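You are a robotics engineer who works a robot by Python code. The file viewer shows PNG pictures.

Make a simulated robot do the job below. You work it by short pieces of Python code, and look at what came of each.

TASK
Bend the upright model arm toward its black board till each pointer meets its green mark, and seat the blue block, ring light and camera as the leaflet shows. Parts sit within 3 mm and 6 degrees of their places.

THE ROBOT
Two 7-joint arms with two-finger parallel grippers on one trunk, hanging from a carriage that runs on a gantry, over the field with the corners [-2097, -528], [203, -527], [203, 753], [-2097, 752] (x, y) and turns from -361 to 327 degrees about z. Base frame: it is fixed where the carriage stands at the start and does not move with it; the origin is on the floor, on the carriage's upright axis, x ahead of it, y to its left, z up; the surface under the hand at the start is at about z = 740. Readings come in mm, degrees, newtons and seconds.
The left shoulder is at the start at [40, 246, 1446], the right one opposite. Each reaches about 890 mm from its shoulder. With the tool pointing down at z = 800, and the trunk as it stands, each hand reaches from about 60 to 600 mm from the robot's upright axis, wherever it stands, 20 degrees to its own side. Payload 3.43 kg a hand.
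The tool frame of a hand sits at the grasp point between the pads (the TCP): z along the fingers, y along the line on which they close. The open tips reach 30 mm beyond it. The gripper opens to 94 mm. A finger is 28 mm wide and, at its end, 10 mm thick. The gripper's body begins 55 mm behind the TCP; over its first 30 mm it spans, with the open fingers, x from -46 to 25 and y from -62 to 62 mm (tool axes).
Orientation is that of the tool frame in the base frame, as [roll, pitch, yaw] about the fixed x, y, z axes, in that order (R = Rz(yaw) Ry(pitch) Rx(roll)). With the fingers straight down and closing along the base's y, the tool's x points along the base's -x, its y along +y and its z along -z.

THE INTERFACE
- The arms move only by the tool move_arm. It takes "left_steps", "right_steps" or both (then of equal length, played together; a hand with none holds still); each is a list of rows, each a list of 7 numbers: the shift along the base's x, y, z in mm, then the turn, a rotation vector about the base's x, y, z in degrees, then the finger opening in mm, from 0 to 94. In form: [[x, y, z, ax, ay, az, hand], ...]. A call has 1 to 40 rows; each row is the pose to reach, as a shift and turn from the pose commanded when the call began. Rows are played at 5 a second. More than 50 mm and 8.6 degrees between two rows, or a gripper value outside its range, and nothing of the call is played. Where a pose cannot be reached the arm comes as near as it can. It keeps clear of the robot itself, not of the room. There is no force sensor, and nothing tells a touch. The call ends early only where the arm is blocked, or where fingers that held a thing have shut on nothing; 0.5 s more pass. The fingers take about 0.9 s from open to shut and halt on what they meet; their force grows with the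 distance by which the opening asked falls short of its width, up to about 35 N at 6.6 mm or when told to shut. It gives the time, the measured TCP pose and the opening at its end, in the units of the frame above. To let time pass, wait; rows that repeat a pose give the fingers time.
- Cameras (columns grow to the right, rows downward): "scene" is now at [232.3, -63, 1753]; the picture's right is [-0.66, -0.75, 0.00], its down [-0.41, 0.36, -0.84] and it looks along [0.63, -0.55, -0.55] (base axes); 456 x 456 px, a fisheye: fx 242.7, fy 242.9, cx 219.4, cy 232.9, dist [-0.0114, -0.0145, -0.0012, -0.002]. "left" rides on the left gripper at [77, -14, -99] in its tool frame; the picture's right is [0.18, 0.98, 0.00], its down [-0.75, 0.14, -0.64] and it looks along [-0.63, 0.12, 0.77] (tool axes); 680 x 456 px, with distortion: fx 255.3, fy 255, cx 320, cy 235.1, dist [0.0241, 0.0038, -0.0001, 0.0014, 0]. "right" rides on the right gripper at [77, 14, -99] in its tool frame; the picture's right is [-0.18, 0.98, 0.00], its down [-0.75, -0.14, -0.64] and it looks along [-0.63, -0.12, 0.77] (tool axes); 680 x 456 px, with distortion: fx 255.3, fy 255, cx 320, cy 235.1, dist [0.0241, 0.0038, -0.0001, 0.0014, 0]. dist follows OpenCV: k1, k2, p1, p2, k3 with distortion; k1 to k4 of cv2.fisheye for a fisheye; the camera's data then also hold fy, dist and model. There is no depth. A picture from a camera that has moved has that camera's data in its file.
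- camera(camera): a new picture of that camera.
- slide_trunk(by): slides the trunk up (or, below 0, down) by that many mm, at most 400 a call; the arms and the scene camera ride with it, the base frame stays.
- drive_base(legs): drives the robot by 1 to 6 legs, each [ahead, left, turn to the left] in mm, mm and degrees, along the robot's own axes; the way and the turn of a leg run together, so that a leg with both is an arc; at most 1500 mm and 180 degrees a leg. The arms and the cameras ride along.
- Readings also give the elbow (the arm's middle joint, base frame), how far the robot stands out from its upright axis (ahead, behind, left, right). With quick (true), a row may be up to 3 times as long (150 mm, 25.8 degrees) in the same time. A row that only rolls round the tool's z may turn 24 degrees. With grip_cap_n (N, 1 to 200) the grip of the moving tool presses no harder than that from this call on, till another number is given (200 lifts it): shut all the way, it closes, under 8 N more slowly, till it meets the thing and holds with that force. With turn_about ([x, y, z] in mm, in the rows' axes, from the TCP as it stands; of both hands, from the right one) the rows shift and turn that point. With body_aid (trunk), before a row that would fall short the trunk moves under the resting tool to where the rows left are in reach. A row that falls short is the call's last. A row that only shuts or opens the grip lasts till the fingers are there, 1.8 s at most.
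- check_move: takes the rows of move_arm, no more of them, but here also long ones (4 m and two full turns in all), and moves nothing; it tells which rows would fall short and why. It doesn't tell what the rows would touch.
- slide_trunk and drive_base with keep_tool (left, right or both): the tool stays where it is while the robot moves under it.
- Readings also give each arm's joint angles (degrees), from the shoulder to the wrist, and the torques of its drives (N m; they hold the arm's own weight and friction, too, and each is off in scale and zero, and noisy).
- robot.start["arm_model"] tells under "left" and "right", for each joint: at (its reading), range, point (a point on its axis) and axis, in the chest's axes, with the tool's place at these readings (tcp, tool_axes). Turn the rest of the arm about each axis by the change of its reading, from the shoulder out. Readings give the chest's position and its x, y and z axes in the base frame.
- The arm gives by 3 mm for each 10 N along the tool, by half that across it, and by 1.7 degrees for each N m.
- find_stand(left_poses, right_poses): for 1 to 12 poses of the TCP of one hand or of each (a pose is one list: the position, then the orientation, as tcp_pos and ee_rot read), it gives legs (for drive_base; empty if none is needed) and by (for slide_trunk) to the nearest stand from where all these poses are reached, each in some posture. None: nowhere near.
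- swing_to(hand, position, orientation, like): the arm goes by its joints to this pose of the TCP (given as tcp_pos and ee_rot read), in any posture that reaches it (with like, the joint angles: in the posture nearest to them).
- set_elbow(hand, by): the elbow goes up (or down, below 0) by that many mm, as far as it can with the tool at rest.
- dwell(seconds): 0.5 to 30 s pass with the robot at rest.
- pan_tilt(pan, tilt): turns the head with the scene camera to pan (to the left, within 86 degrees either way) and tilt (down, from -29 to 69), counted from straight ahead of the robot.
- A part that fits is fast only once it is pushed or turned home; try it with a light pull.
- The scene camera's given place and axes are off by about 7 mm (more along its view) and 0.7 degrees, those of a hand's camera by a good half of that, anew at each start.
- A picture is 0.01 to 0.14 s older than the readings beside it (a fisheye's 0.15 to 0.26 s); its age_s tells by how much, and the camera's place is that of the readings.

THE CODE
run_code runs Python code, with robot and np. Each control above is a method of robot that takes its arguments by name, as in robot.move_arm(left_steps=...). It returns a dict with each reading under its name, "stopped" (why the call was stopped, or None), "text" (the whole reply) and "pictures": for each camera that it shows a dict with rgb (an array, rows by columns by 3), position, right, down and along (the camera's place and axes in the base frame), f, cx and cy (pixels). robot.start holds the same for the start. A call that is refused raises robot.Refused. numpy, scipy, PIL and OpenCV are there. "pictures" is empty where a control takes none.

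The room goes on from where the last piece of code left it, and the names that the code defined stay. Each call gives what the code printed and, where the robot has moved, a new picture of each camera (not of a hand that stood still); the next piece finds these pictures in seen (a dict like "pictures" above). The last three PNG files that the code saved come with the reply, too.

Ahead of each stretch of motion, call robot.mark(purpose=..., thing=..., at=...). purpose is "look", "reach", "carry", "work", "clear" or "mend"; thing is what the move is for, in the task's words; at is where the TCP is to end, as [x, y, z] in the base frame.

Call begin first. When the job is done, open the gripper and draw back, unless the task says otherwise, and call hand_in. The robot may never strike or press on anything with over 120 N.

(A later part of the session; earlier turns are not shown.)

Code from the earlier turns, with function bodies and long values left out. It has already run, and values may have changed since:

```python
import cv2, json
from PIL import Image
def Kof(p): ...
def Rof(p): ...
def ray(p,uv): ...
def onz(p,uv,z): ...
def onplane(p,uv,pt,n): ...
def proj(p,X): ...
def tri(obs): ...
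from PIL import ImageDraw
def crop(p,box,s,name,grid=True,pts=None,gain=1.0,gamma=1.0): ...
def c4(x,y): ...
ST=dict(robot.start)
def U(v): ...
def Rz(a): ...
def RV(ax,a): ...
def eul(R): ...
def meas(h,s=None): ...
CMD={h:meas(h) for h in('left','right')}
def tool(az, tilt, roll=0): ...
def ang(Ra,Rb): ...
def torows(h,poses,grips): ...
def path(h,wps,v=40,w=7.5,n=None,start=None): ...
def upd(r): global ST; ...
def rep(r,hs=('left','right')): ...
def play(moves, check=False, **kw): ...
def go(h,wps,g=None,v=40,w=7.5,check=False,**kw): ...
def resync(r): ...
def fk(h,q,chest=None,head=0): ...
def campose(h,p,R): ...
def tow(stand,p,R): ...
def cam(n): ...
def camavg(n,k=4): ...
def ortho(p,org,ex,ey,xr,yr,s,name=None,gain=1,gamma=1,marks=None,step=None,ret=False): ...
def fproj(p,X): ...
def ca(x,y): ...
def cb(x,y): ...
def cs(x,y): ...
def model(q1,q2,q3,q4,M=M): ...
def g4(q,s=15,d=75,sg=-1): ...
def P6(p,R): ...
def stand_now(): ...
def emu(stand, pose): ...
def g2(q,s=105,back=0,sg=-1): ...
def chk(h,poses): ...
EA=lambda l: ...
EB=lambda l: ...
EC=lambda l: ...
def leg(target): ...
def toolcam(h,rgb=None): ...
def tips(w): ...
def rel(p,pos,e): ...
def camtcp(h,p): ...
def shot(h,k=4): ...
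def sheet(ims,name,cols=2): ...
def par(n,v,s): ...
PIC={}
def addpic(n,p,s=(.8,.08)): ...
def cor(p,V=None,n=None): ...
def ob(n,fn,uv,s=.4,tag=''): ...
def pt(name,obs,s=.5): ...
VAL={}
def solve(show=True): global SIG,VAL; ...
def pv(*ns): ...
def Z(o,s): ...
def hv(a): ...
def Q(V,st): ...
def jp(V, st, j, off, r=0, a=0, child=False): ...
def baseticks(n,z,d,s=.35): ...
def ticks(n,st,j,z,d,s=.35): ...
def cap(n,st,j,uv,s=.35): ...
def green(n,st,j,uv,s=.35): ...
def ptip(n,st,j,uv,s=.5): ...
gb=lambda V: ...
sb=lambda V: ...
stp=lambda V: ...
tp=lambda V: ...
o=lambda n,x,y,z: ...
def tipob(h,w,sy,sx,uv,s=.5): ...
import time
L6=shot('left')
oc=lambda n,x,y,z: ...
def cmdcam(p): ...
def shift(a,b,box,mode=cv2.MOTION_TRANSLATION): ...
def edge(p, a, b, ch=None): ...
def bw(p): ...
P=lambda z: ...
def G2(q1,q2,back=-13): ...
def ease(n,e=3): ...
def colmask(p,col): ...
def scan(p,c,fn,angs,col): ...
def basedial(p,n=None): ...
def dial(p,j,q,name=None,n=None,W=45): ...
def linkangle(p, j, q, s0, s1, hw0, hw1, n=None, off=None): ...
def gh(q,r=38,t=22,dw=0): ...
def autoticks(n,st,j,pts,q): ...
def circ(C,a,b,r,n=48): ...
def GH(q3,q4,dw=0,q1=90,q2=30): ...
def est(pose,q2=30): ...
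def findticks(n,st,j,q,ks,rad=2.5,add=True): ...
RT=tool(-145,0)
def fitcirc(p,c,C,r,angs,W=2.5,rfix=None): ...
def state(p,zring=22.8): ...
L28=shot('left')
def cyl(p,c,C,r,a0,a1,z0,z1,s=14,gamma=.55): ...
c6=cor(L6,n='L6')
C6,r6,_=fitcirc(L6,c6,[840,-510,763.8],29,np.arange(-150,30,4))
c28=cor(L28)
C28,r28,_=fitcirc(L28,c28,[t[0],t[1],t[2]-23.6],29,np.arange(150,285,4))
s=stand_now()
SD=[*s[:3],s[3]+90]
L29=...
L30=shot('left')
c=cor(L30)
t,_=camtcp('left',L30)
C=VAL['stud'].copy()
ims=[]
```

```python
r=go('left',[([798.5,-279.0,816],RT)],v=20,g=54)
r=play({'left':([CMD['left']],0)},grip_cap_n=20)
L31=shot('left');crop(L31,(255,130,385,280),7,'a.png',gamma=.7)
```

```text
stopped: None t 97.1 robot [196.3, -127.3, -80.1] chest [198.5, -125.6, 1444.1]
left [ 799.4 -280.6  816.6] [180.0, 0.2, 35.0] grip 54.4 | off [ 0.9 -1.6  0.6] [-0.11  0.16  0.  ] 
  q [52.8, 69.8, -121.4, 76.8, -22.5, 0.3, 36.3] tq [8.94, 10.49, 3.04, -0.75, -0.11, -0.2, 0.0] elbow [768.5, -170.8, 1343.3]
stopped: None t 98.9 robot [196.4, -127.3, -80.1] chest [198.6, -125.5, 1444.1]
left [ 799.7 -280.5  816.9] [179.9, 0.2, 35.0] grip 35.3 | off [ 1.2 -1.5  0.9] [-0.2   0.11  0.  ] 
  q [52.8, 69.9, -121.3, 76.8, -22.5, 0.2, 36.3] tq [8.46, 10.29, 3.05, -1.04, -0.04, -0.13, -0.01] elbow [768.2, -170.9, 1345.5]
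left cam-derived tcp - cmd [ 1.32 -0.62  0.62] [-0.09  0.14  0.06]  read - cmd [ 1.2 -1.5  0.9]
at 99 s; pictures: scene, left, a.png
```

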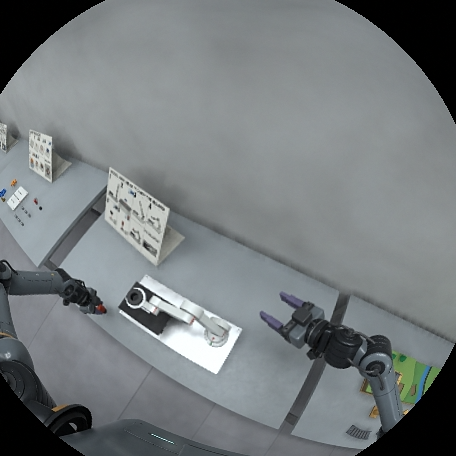

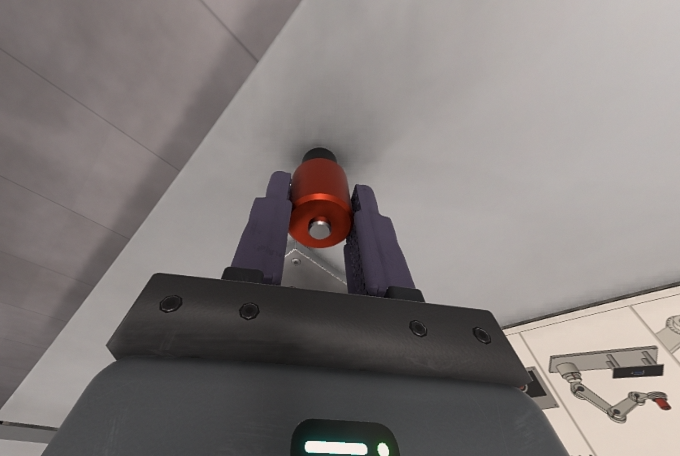

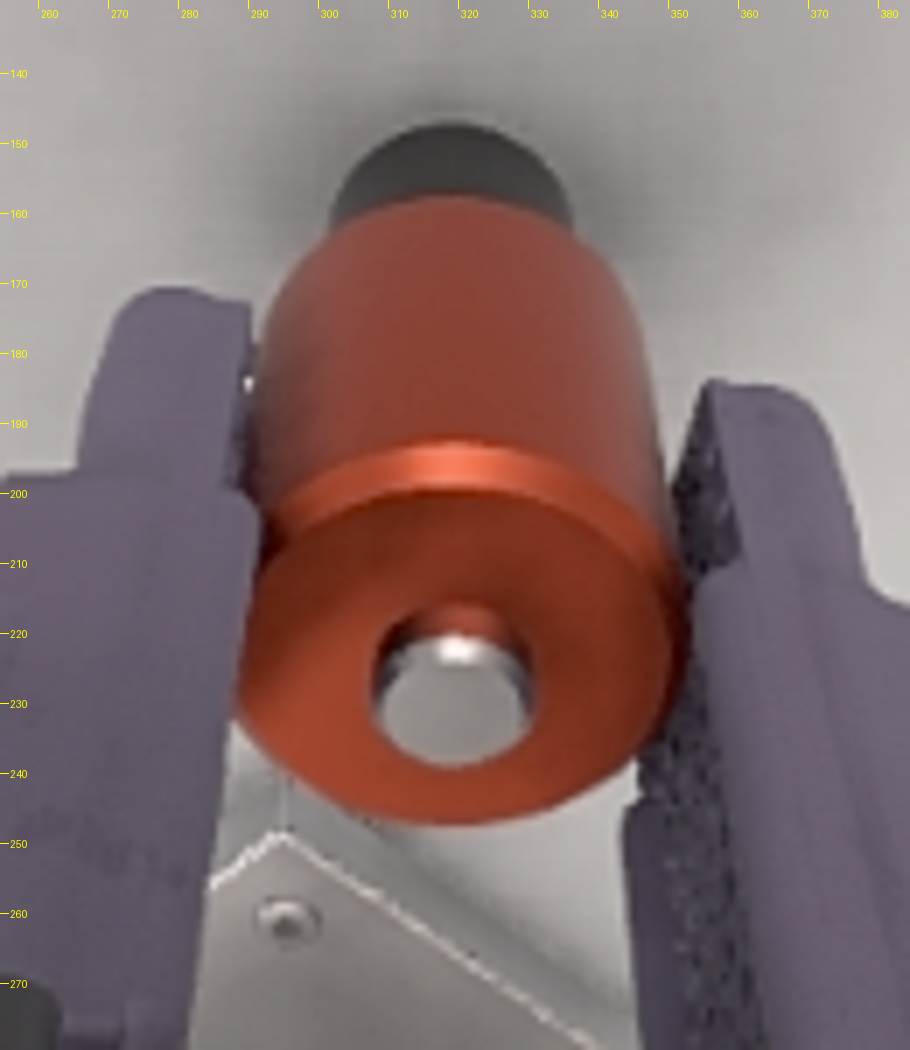

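```python
robot.mark(purpose="carry",thing="camera",at=[608,-397,1027])
W=[([788,-286,940],RT),([705,-336,1066],RT),([608,-396.7,1078],RT)]
r=go('left',W,v=35,check=True)
if 'every row' in r['text']:
    r=go('left',W,v=35)
    L32=shot('left');crop(L32,(255,85,385,260),6,'a.png',gamma=.55)
    c=cor(L32);t,_=camtcp('left',L32);print('tcp',t)
    print('lens',fitcirc(L32,c,[t[0],t[1],t[2]-76],13,np.arange(-30,85,4),1.5,13))
    c1=cor(L31);t1,_=camtcp('left',L31);f=fitcirc(L31,c1,[t1[0],t1[1],t1[2]-76],13,np.arange(-40,95,4),2.5,13);print('lens in tool',f[0]-t1,f)
    print('ring',fitcirc(L32,c,[608,-397,976],29,np.r_[np.arange(115,160,3),np.arange(-110,-65,3)]))
    sheet([ortho(c,[0,0,z],[1,0,0],[0,1,0],(565,655),(-440,-352),7.5,gamma=.5,ret=True,step=5,marks=np.r_[circ(t,hv(0),hv(90),r1)[:,:2],circ(t,hv(0),hv(90),r2)[:,:2]]) for z,r1,r2 in((t[2]-76,13,13),(977,14.5,29))],'b.png')
```

```text
every row is in reach
stopped: None t 102.4 robot [196.4, -127.3, -80.1] chest [198.6, -125.5, 1443.7]
left [ 609.  -396.7 1079.3] [179.9, 0.2, 35.0] grip 35.3 | off [1.  0.  1.3] [-0.2   0.11  0.  ] 
  q [82.0, 74.4, -101.1, 124.5, -75.4, -12.3, 73.8] tq [10.64, 0.82, 7.29, 1.11, 0.04, -0.13, 0.02] elbow [779.4, -182.8, 1418.4]
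left cam-derived tcp - cmd [-0.27  0.52  1.6 ] [-0.13  0.18  0.15]  read - cmd [1.  0.  1.3]
tcp [ 607.73 -396.18 1079.6 ]
lens (array([ 607.23, -396.62, 1003.6 ]), 13.0, 0.09)
lens in tool [ -0.57  -0.3  -76.  ] (array([ 799.25, -279.92,  740.62]), 13.0, 0.04)
ring (array([ 607.57, -396.16,  976.  ]), 28.89, 0.12)
at 102 s; pictures: scene, left, a.png, b.png
```

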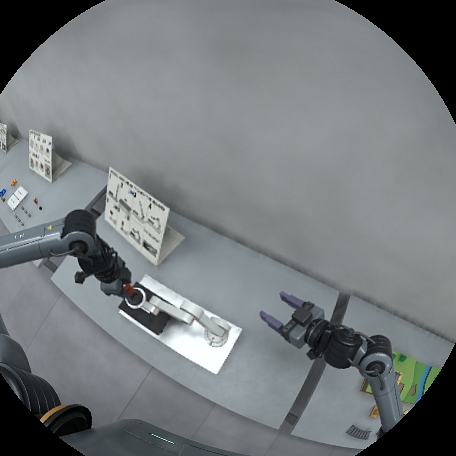

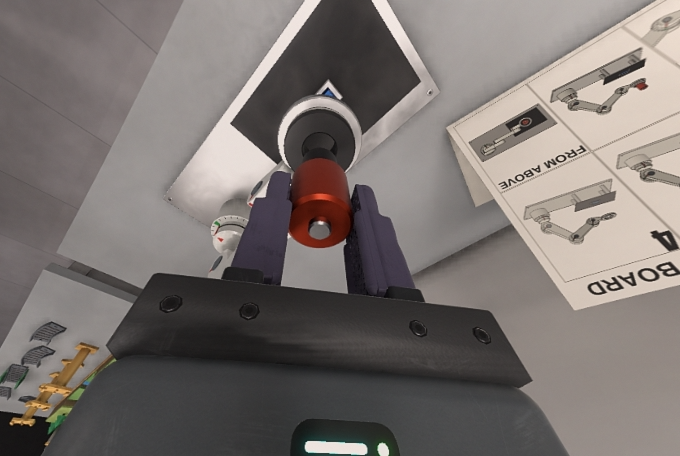

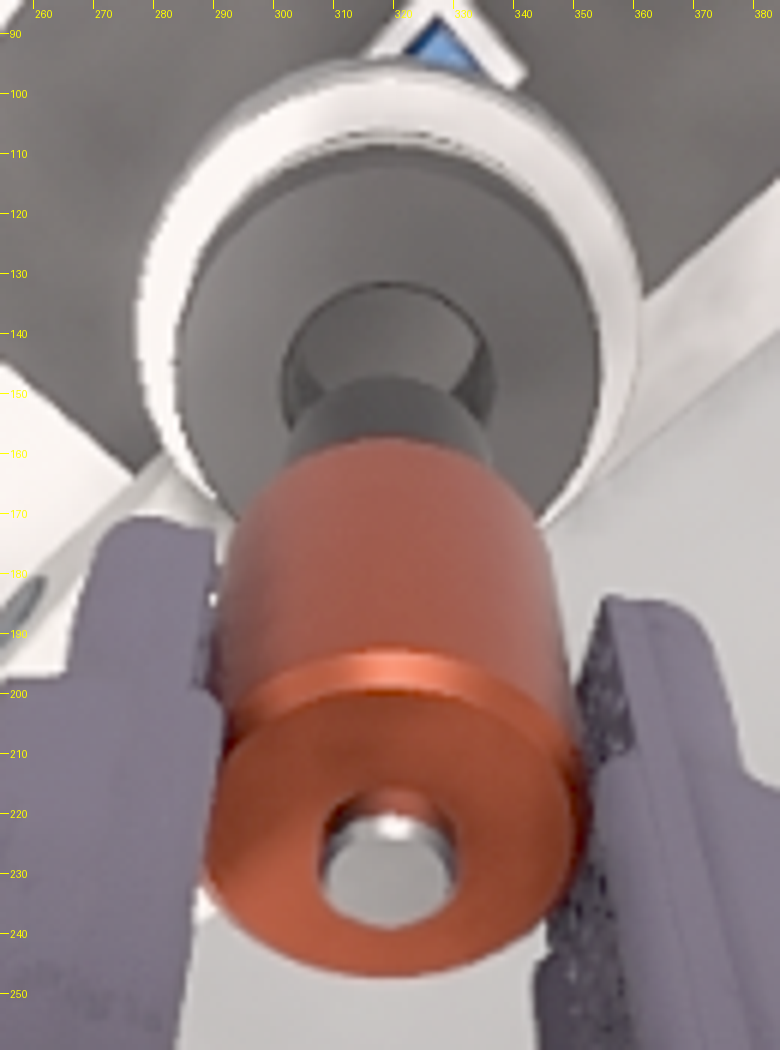

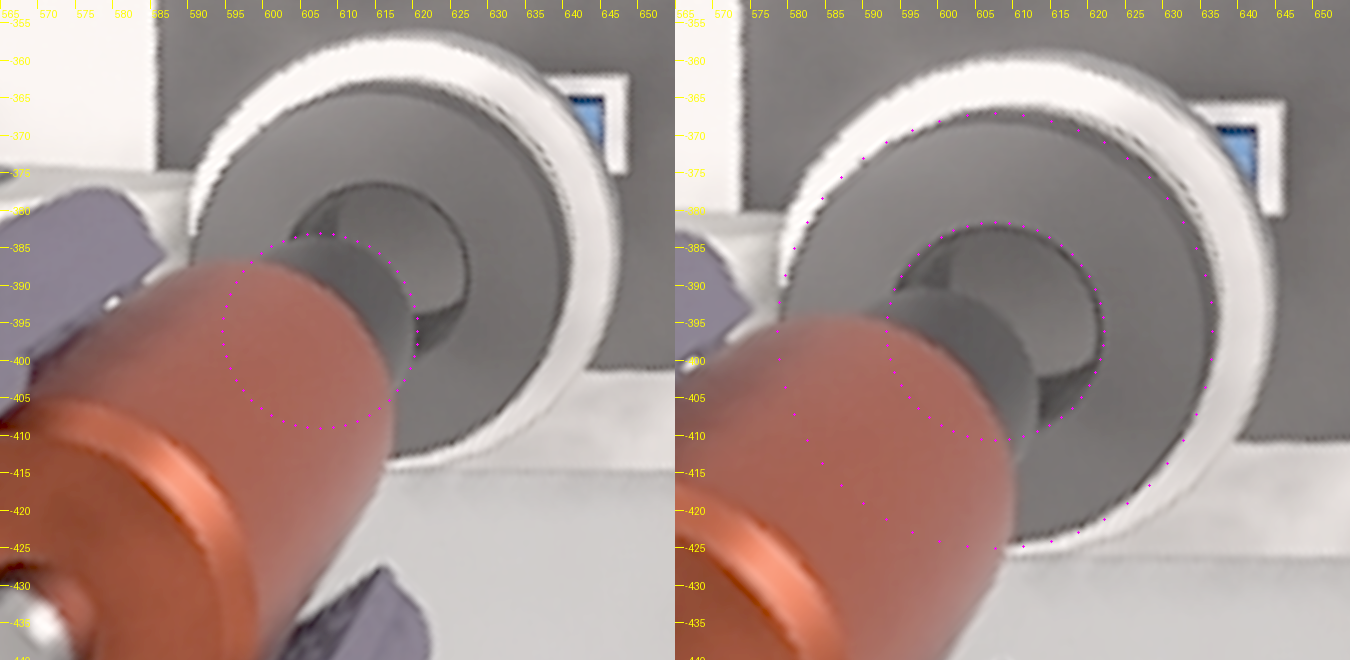

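```python
r=go('left',[([608.2,-396.45,1047],RT)],v=7)
L33=shot('left')
def two(a,b,box,s,name,g=.55): sheet([Image.fromarray(p['rgb']).crop(box).resize((int((box[2]-box[0])*s),int((box[3]-box[1])*s)),Image.BICUBIC).point(lambda v:255*(v/255)**g) for p in(a,b)],name,2)
two(L32,L33,(260,90,380,255),5.5,'a.png');print(shift(L32,L33,(302,190,338,243)))
```

```text
stopped: None t 104.4 robot [196.3, -127.3, -80.1] chest [198.5, -125.5, 1443.7]
left [ 608.3 -396.9 1046.6] [179.9, 0.2, 35.0] grip 35.3 | off [ 0.1  -0.45 -0.4 ] [-0.2   0.11  0.  ] 
  q [78.0, 73.0, -102.6, 121.4, -70.7, -15.3, 71.3] tq [11.42, 2.23, 6.96, 1.5, 0.07, -0.2, -0.05] elbow [780.1, -188.4, 1411.2]
left cam-derived tcp - cmd [0.4  0.37 1.52] [-0.22  0.11  0.09]  read - cmd [ 0.1  -0.45 -0.4 ]
[-0.07 -0.  ]
at 104 s; pictures: scene, left, a.png
```

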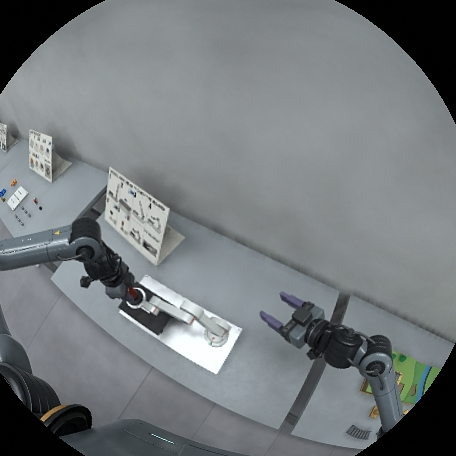

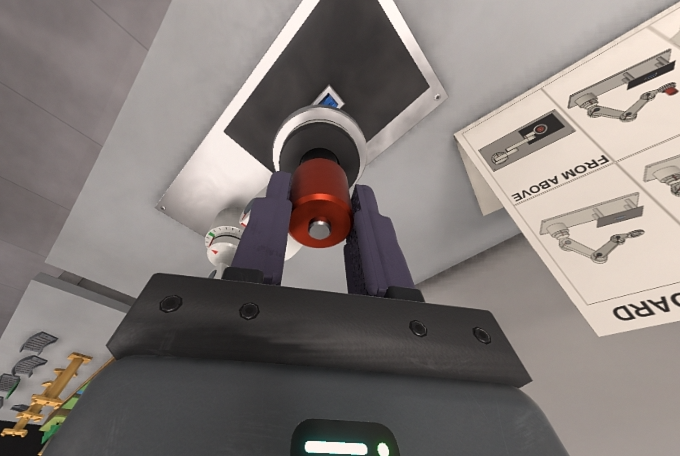

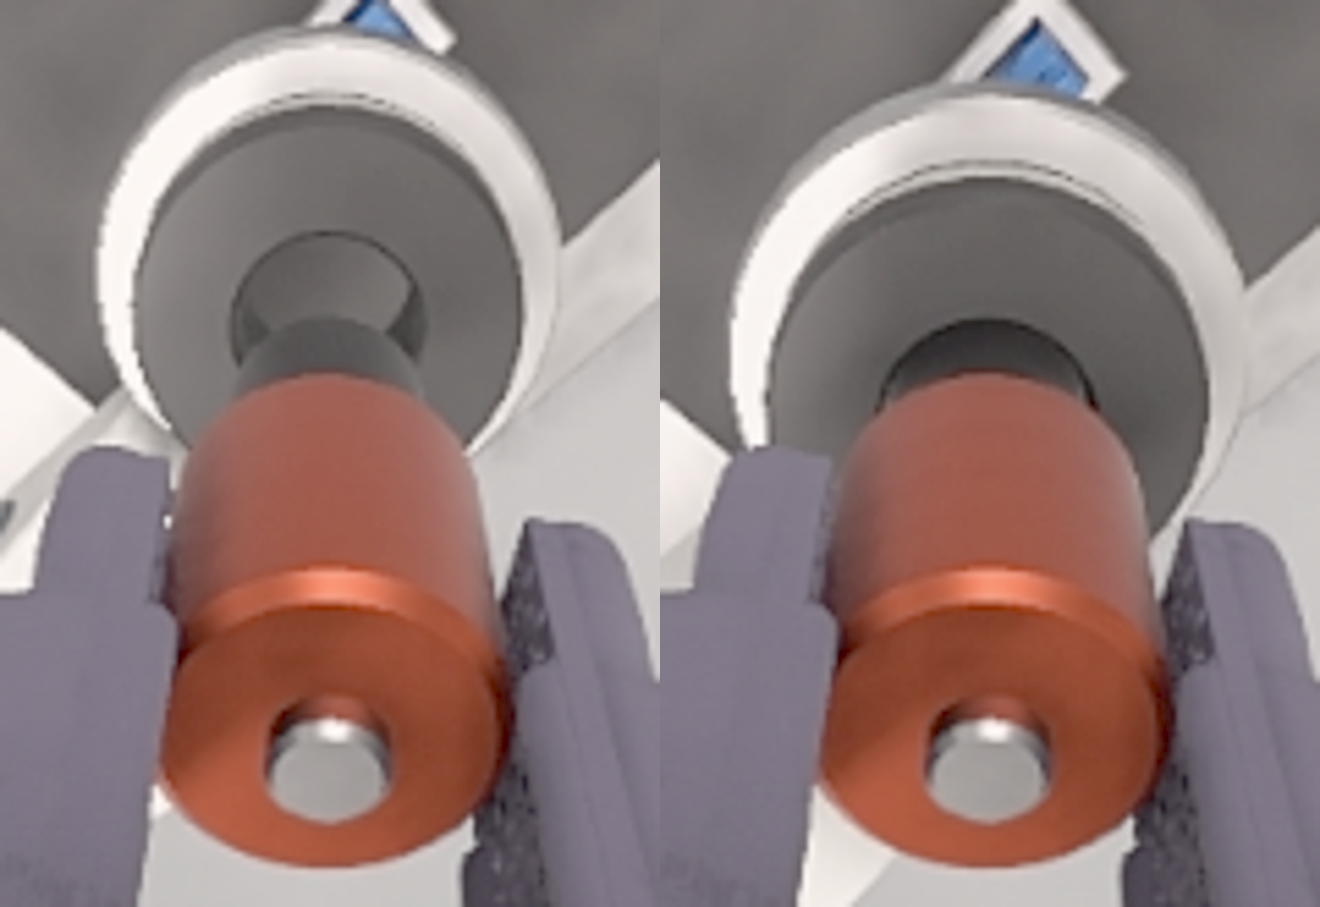

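```python
r=go('left',[([608.2,-396.45,1025],RT)],v=5)
L34=shot('left');two(L33,L34,(255,90,385,255),5,'a.png');print(shift(L32,L34,(302,190,338,243)))
c=cor(L34);t,_=camtcp('left',L34);print(t)
print('ring',fitcirc(L34,c,[608,-397,976],29,np.r_[np.arange(100,118,2),np.arange(-66,-40,2)]))
```

```text
stopped: None t 106.1 robot [196.3, -127.3, -80.1] chest [198.5, -125.5, 1443.7]
left [ 608.5 -396.7 1025.6] [180.0, 0.2, 35.0] grip 35.3 | off [ 0.3  -0.25  0.6 ] [-0.11  0.16  0.  ] 
  q [75.3, 71.7, -103.5, 119.0, -67.5, -16.9, 69.5] tq [11.97, 2.87, 7.54, 1.88, -0.02, -0.11, -0.02] elbow [778.0, -195.4, 1403.0]
left cam-derived tcp - cmd [ 0.33 -0.82  1.29] [-0.11  0.08  0.06]  read - cmd [ 0.3  -0.25  0.6 ]
[-0.08 -0.02]
[ 608.53 -397.27 1026.29]
ring (array([ 611.16, -394.91,  976.  ]), 28.22, 0.12)
at 106 s; pictures: scene, left, a.png
```

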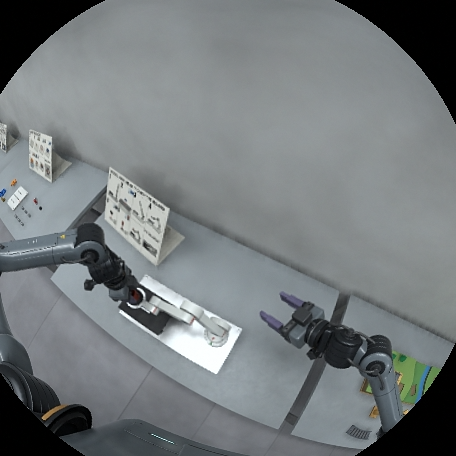

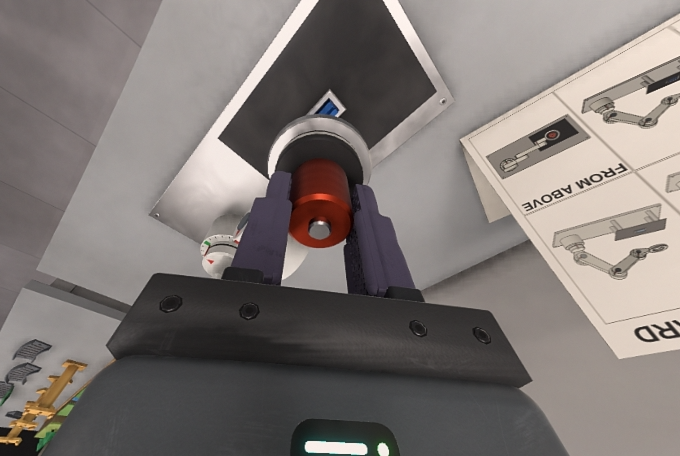

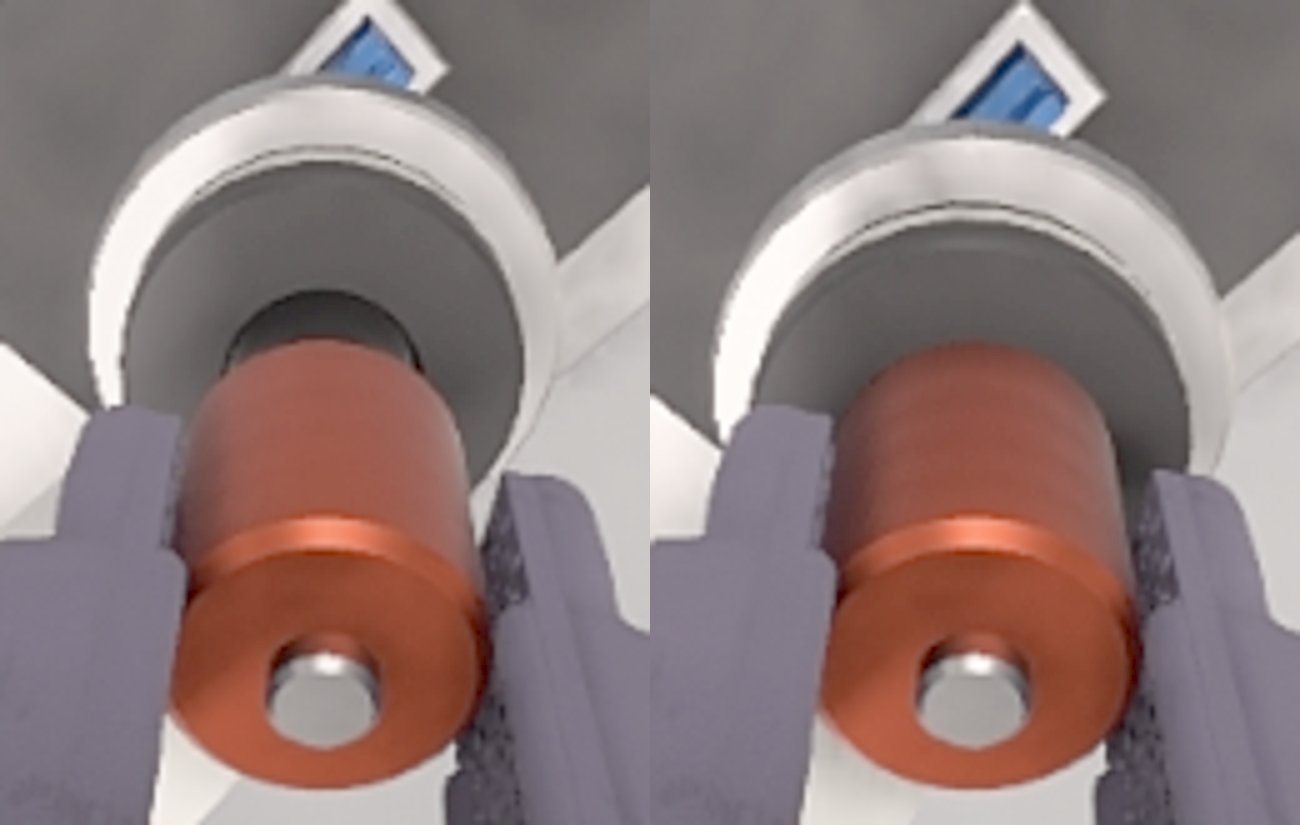

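```python
r=go('left',[([608.2,-396.45,1022],RT)],v=2)
L35=shot('left');two(L34,L35,(255,90,385,255),5,'a.png');print(shift(L34,L35,(302,190,338,243)),shift(L34,L35,(285,124,355,152)),shift(L33,L34,(302,190,338,243)))
```

```text
stopped: None t 106.7 robot [196.3, -127.3, -80.1] chest [198.5, -125.5, 1443.7]
left [ 608.5 -396.6 1023.3] [180.0, 0.2, 35.0] grip 35.3 | off [ 0.3  -0.15  1.3 ] [-0.11  0.16  0.  ] 
  q [75.0, 71.6, -103.6, 118.7, -67.1, -17.1, 69.3] tq [11.09, 3.25, 6.98, 2.0, 0.13, -0.12, -0.04] elbow [776.3, -197.6, 1399.2]
left cam-derived tcp - cmd [-1.12 -1.48  1.58] [-0.05  0.14  0.03]  read - cmd [ 0.3  -0.15  1.3 ]
[0.02 0.02] [0.28 1.04] [-0.05 -0.02]
at 107 s; pictures: scene, a.png
```

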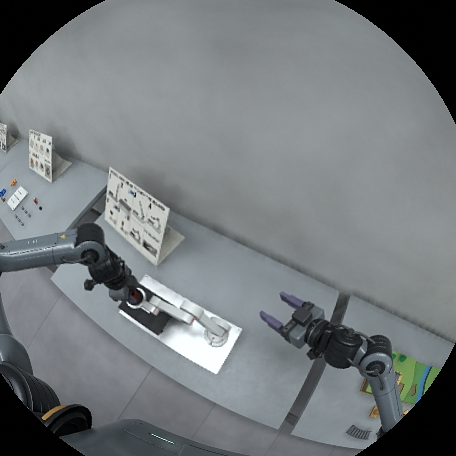

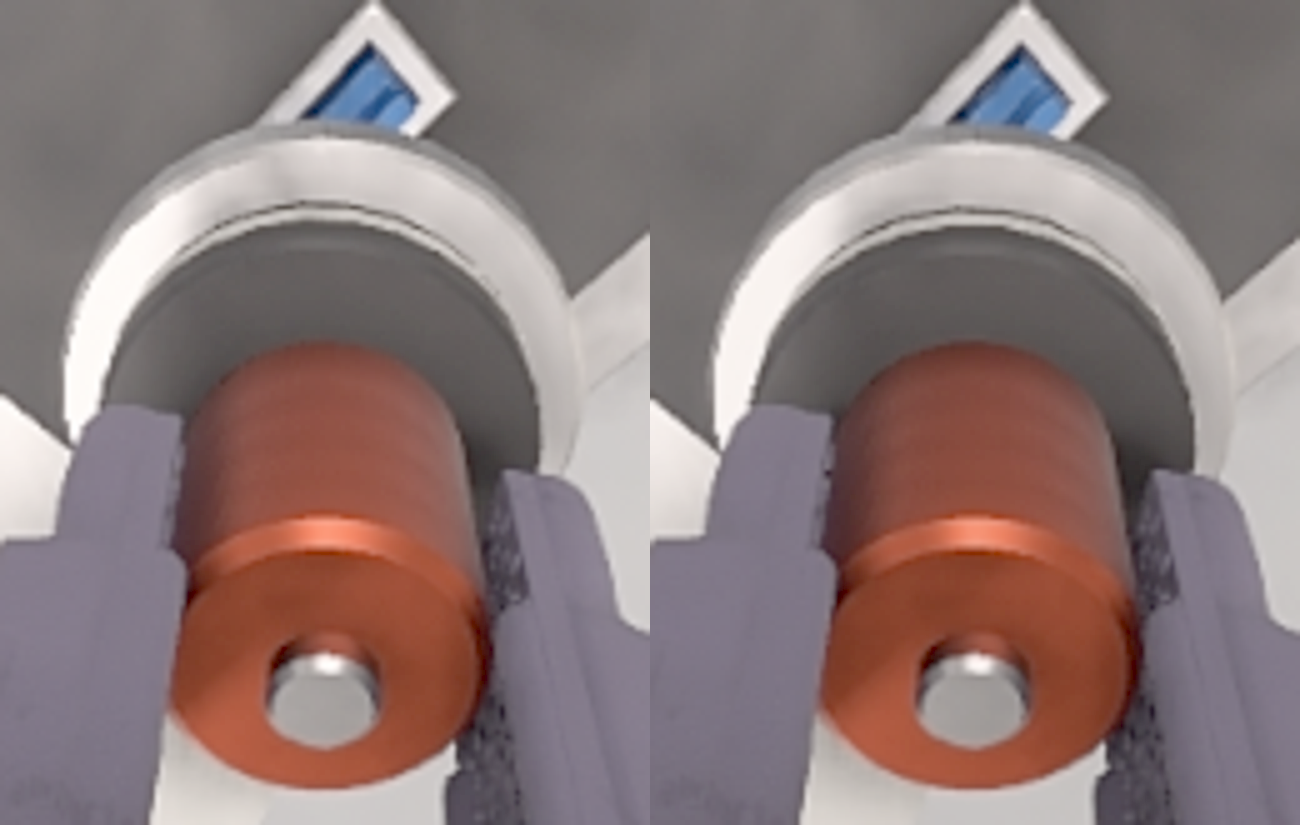

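```python
robot.mark(purpose="work",thing="camera",at=[608,-396.5,1023.5])
r=go('left',[([608.2,-396.45,1020.6],RT)],v=2)
L36=shot('left');print('camera in grip',shift(L35,L36,(302,190,338,243)),'ring',shift(L35,L36,(285,124,355,152)),'board corner',shift(L34,L35,(205,120,245,160)),shift(L35,L36,(205,120,245,160)))
```

```text
stopped: None t 107.3 robot [196.3, -127.3, -80.1] chest [198.6, -125.6, 1443.8]
left [ 608.3 -398.3 1022.8] [-179.9, 0.4, 35.1] grip 35.3 | off [ 0.1  -1.85  2.2 ] [-0.15  0.38  0.1 ] 
  q [74.9, 71.7, -103.5, 118.7, -66.8, -17.0, 69.0] tq [9.92, 3.42, 6.26, 0.87, -0.13, -0.4, -0.02] elbow [779.0, -195.0, 1404.7]
left cam-derived tcp - cmd [-0.6   0.2   2.18] [-0.18  0.42  0.02]  read - cmd [ 0.1  -1.85  2.2 ]
camera in grip [-0.03  0.  ] ring [-0.04 -0.01] board corner [-0.51  0.54] [-0.   -0.31]
at 107 s; pictures: scene
```

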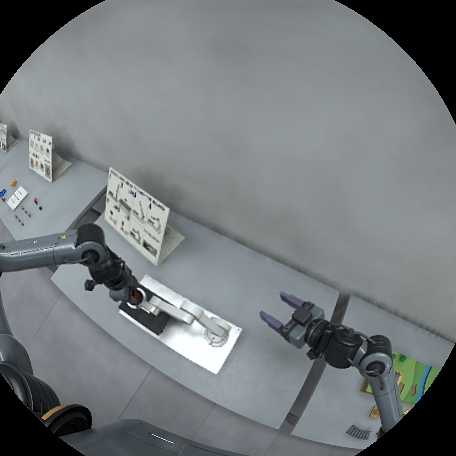

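```python
END=(np.array([665,-290,1060.]),tool(-132,46))
robot.mark(purpose="clear",thing="camera",at=[665,-290,1060])
N=(np.array([608.2,-396.45,1022.6]),RT)
pl=path('left',[([608.2,-396.45,1066],RT),([625,-368,1078],tool(-142,12)),END],v=22,start=N)
print(np.array([p for p,R in pl]).round(0))
mv={'left':([N]*5+pl,[0]+[58]*4+list(np.linspace(58,94,len(pl))))}
r=play(mv,check=True)
if 'every row' in r['text']:
    r=play(mv)
    L37=shot('left');crop(L37,(170,0,430,260),4.5,'a.png',gamma=.75)
```

```text
[[ 608. -396. 1027.]
 [ 608. -396. 1040.]
 [ 608. -396. 1057.]
 [ 610. -394. 1070.]
 [ 621. -376. 1077.]
 [ 630. -359. 1078.]
 [ 639. -343. 1077.]
 [ 647. -328. 1076.]
 [ 654. -312. 1072.]
 [ 660. -300. 1066.]
 [ 664. -292. 1062.]
 [ 665. -290. 1060.]]
every row is in reach
stopped: None t 111.3 robot [196.3, -127.3, -80.1] chest [198.3, -124.4, 1445.6]
left [ 668.  -290.2 1060.9] [179.9, 46.1, 48.0] grip 93.8 | off [ 3.  -0.2  0.9] [-0.12  0.02  0.07] 
  q [75.2, 115.0, -122.5, 119.5, -19.1, 23.1, 36.6] tq [0.45, 3.84, 6.06, 2.52, 1.02, 0.5, -0.03] elbow [742.1, 53.4, 1459.6]
left cam-derived tcp - cmd [ 1.57 -0.33  1.34] [-0.2  -0.04  0.2 ]  read - cmd [ 3.  -0.2  0.9]
at 111 s; pictures: scene, left, a.png
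```

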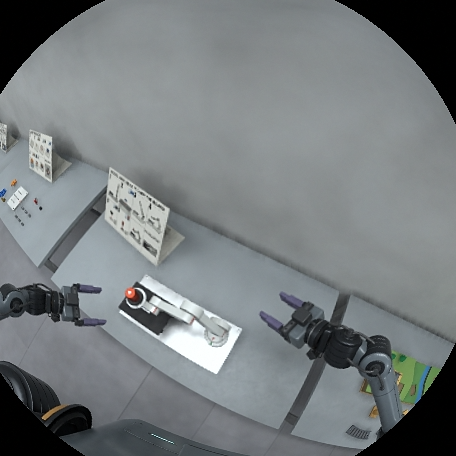

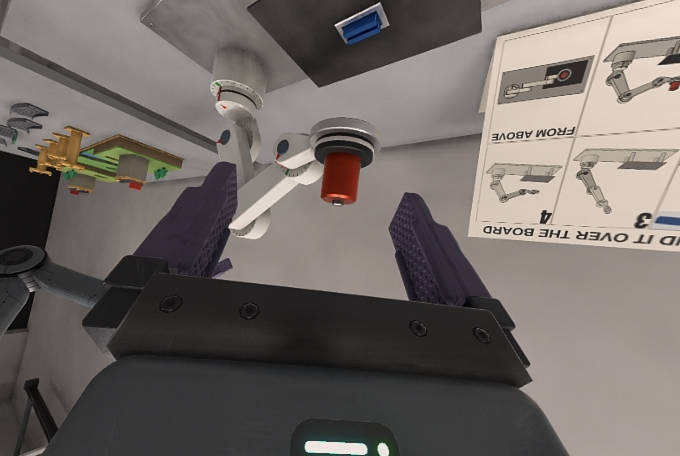

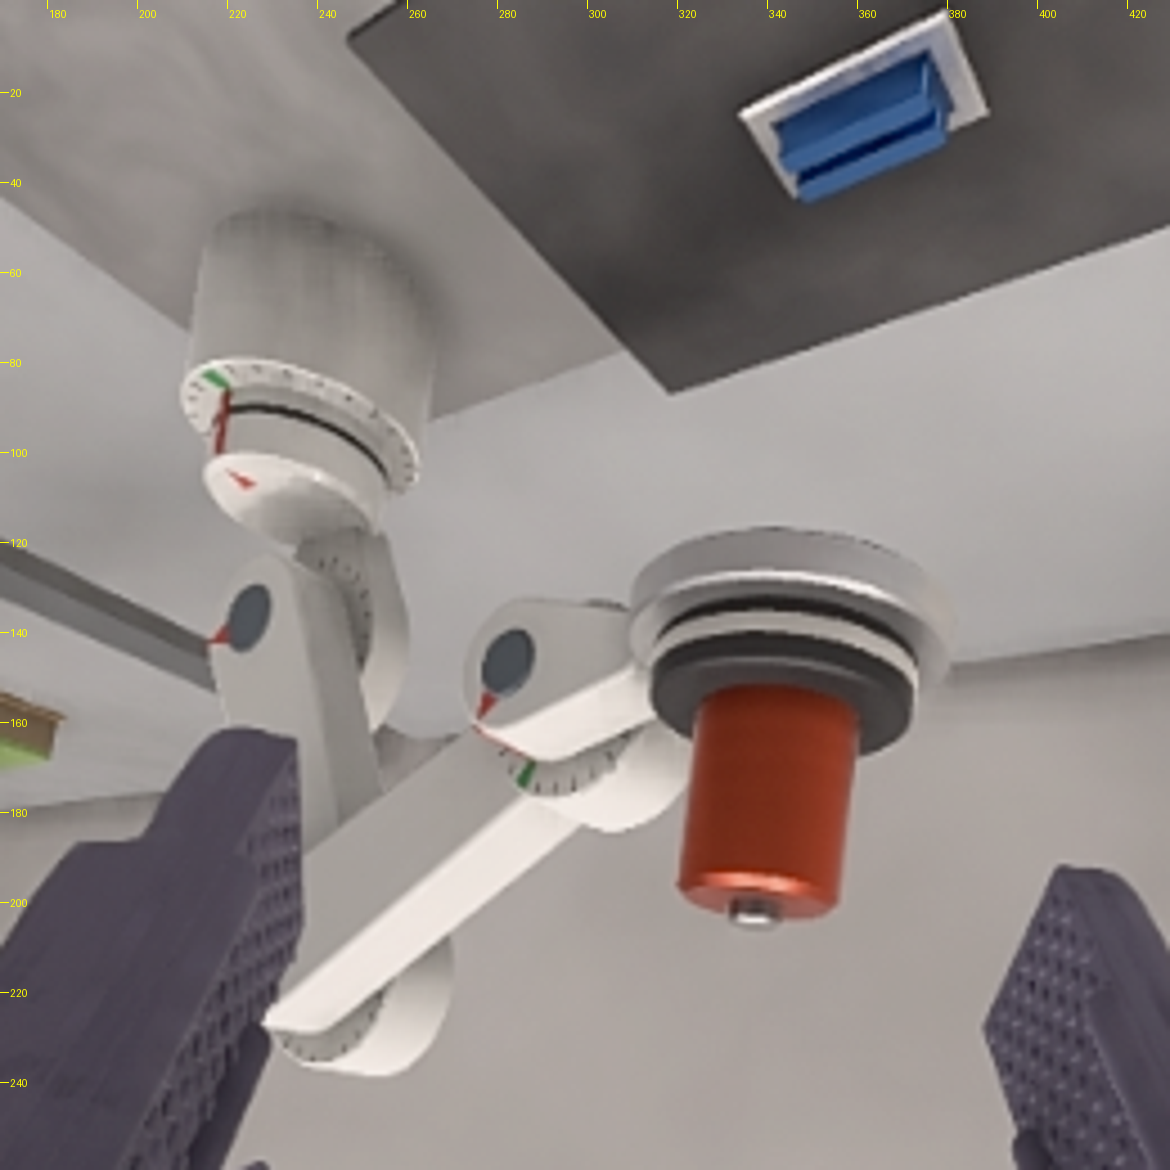

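```python
addpic('L37',L37);st3=('q1d','q2d','q3d','q4d')
for n,v,s in zip(st3,(90,30,90,-30),(3,3,3,3)): par(n,v,s)
z=Z((170,0),4.5)
cap('L37',st3,2,z(248,618),.5);cap('L37',st3,4,z(507,660),.5);ptip('L37',st3,4,z(476,720));green('L37',st3,4,z(526,773),.4);ptip('L37',st3,2,z(207,643))
ob('L37',gb,z(215,379),.4,'gb');ob('L37',lambda V:np.r_[V['b'],V['zb']+.5]+V['rs']*hv(V['q1d']),z(227,389),.5,'sb')
pt('bc3',[('L37',z(671,394))],.5);pt('bc2',[('L37',z(347,43))],.7)
def tipP(V,h):
    q=Q(V,st3);n=hv(q[0]);f=np.array([n[1],-n[0],0]);a=np.radians(sum(q[1:]));u=np.sin(a)*f+np.cos(a)*np.array([0,0,1.]);return jp(V,st3,4,52)+75*u-h*np.cross(n,u)
ob('L37',lambda V:tipP(V,64),z(754,919),.7,'studtop')
solve(False);pv(*st3);print('holder',tipP(VAL,0),'frame',VAL['frame'])
c=cor(L37,n='L37');C=tipP(VAL,0);C[2]=0;d=C-c['position'];d[2]=0
ortho(c,C,np.cross(U(d),[0,0,1]),[0,0,1],(-50,85),(930,1035),9,'a.png',gamma=.6,step=5)
time.sleep(3);L38=camavg('left');print('drift px',shift(L37,L38,(305,112,385,210)),shift(L37,L38,(205,75,268,112)))
```

```text
q1d 90.23 +- 0.65
q2d 29.79 +- 0.65
q3d 90.64 +- 1.58
q4d -30.41 +- 1.12
holder [ 607.68 -397.15  957.93] frame [ 609.02 -397.99  835.42]
drift px [-0. -0.] [0. 0.]
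at 111 s; pictures: a.png
```

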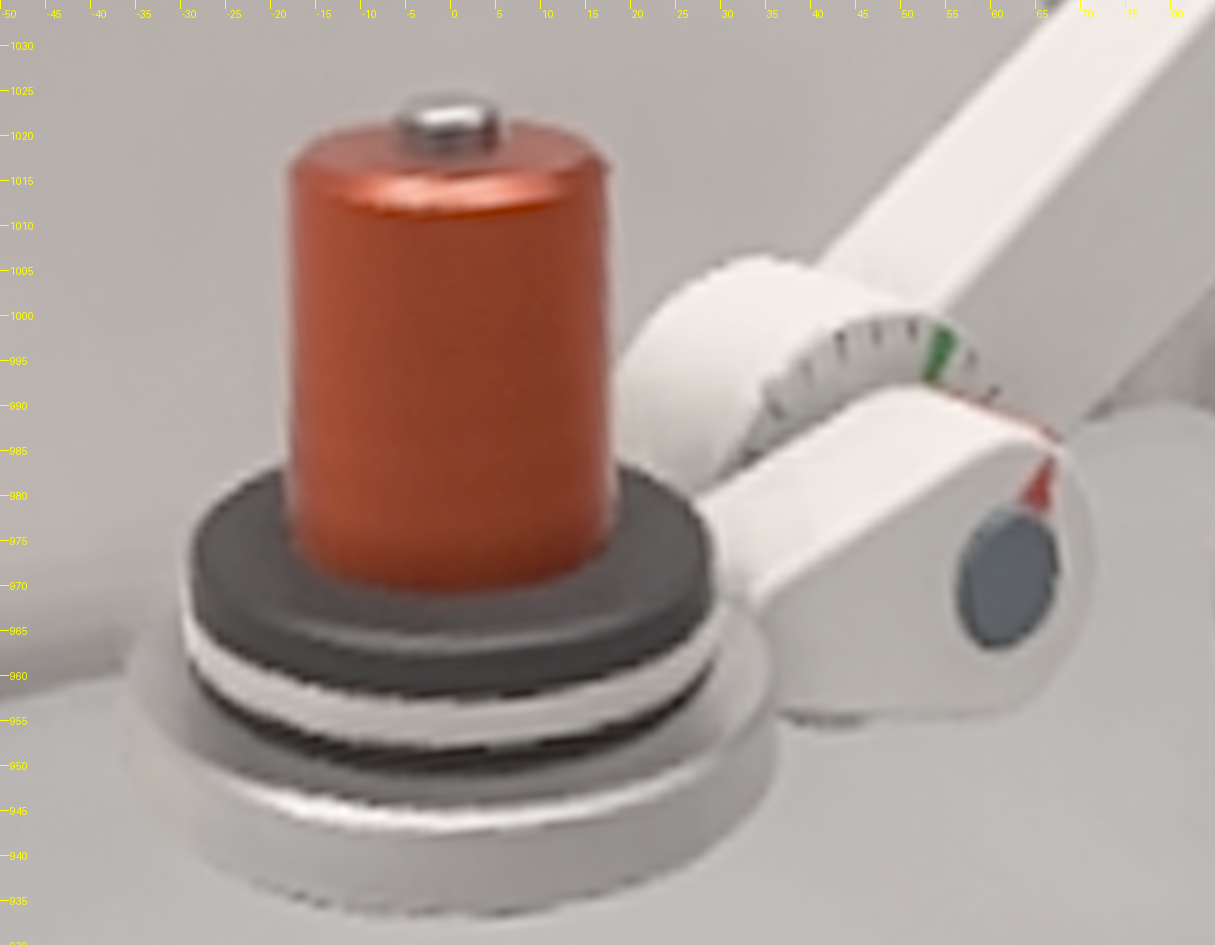

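Request:
hand_in()

```text
Handed in.
```

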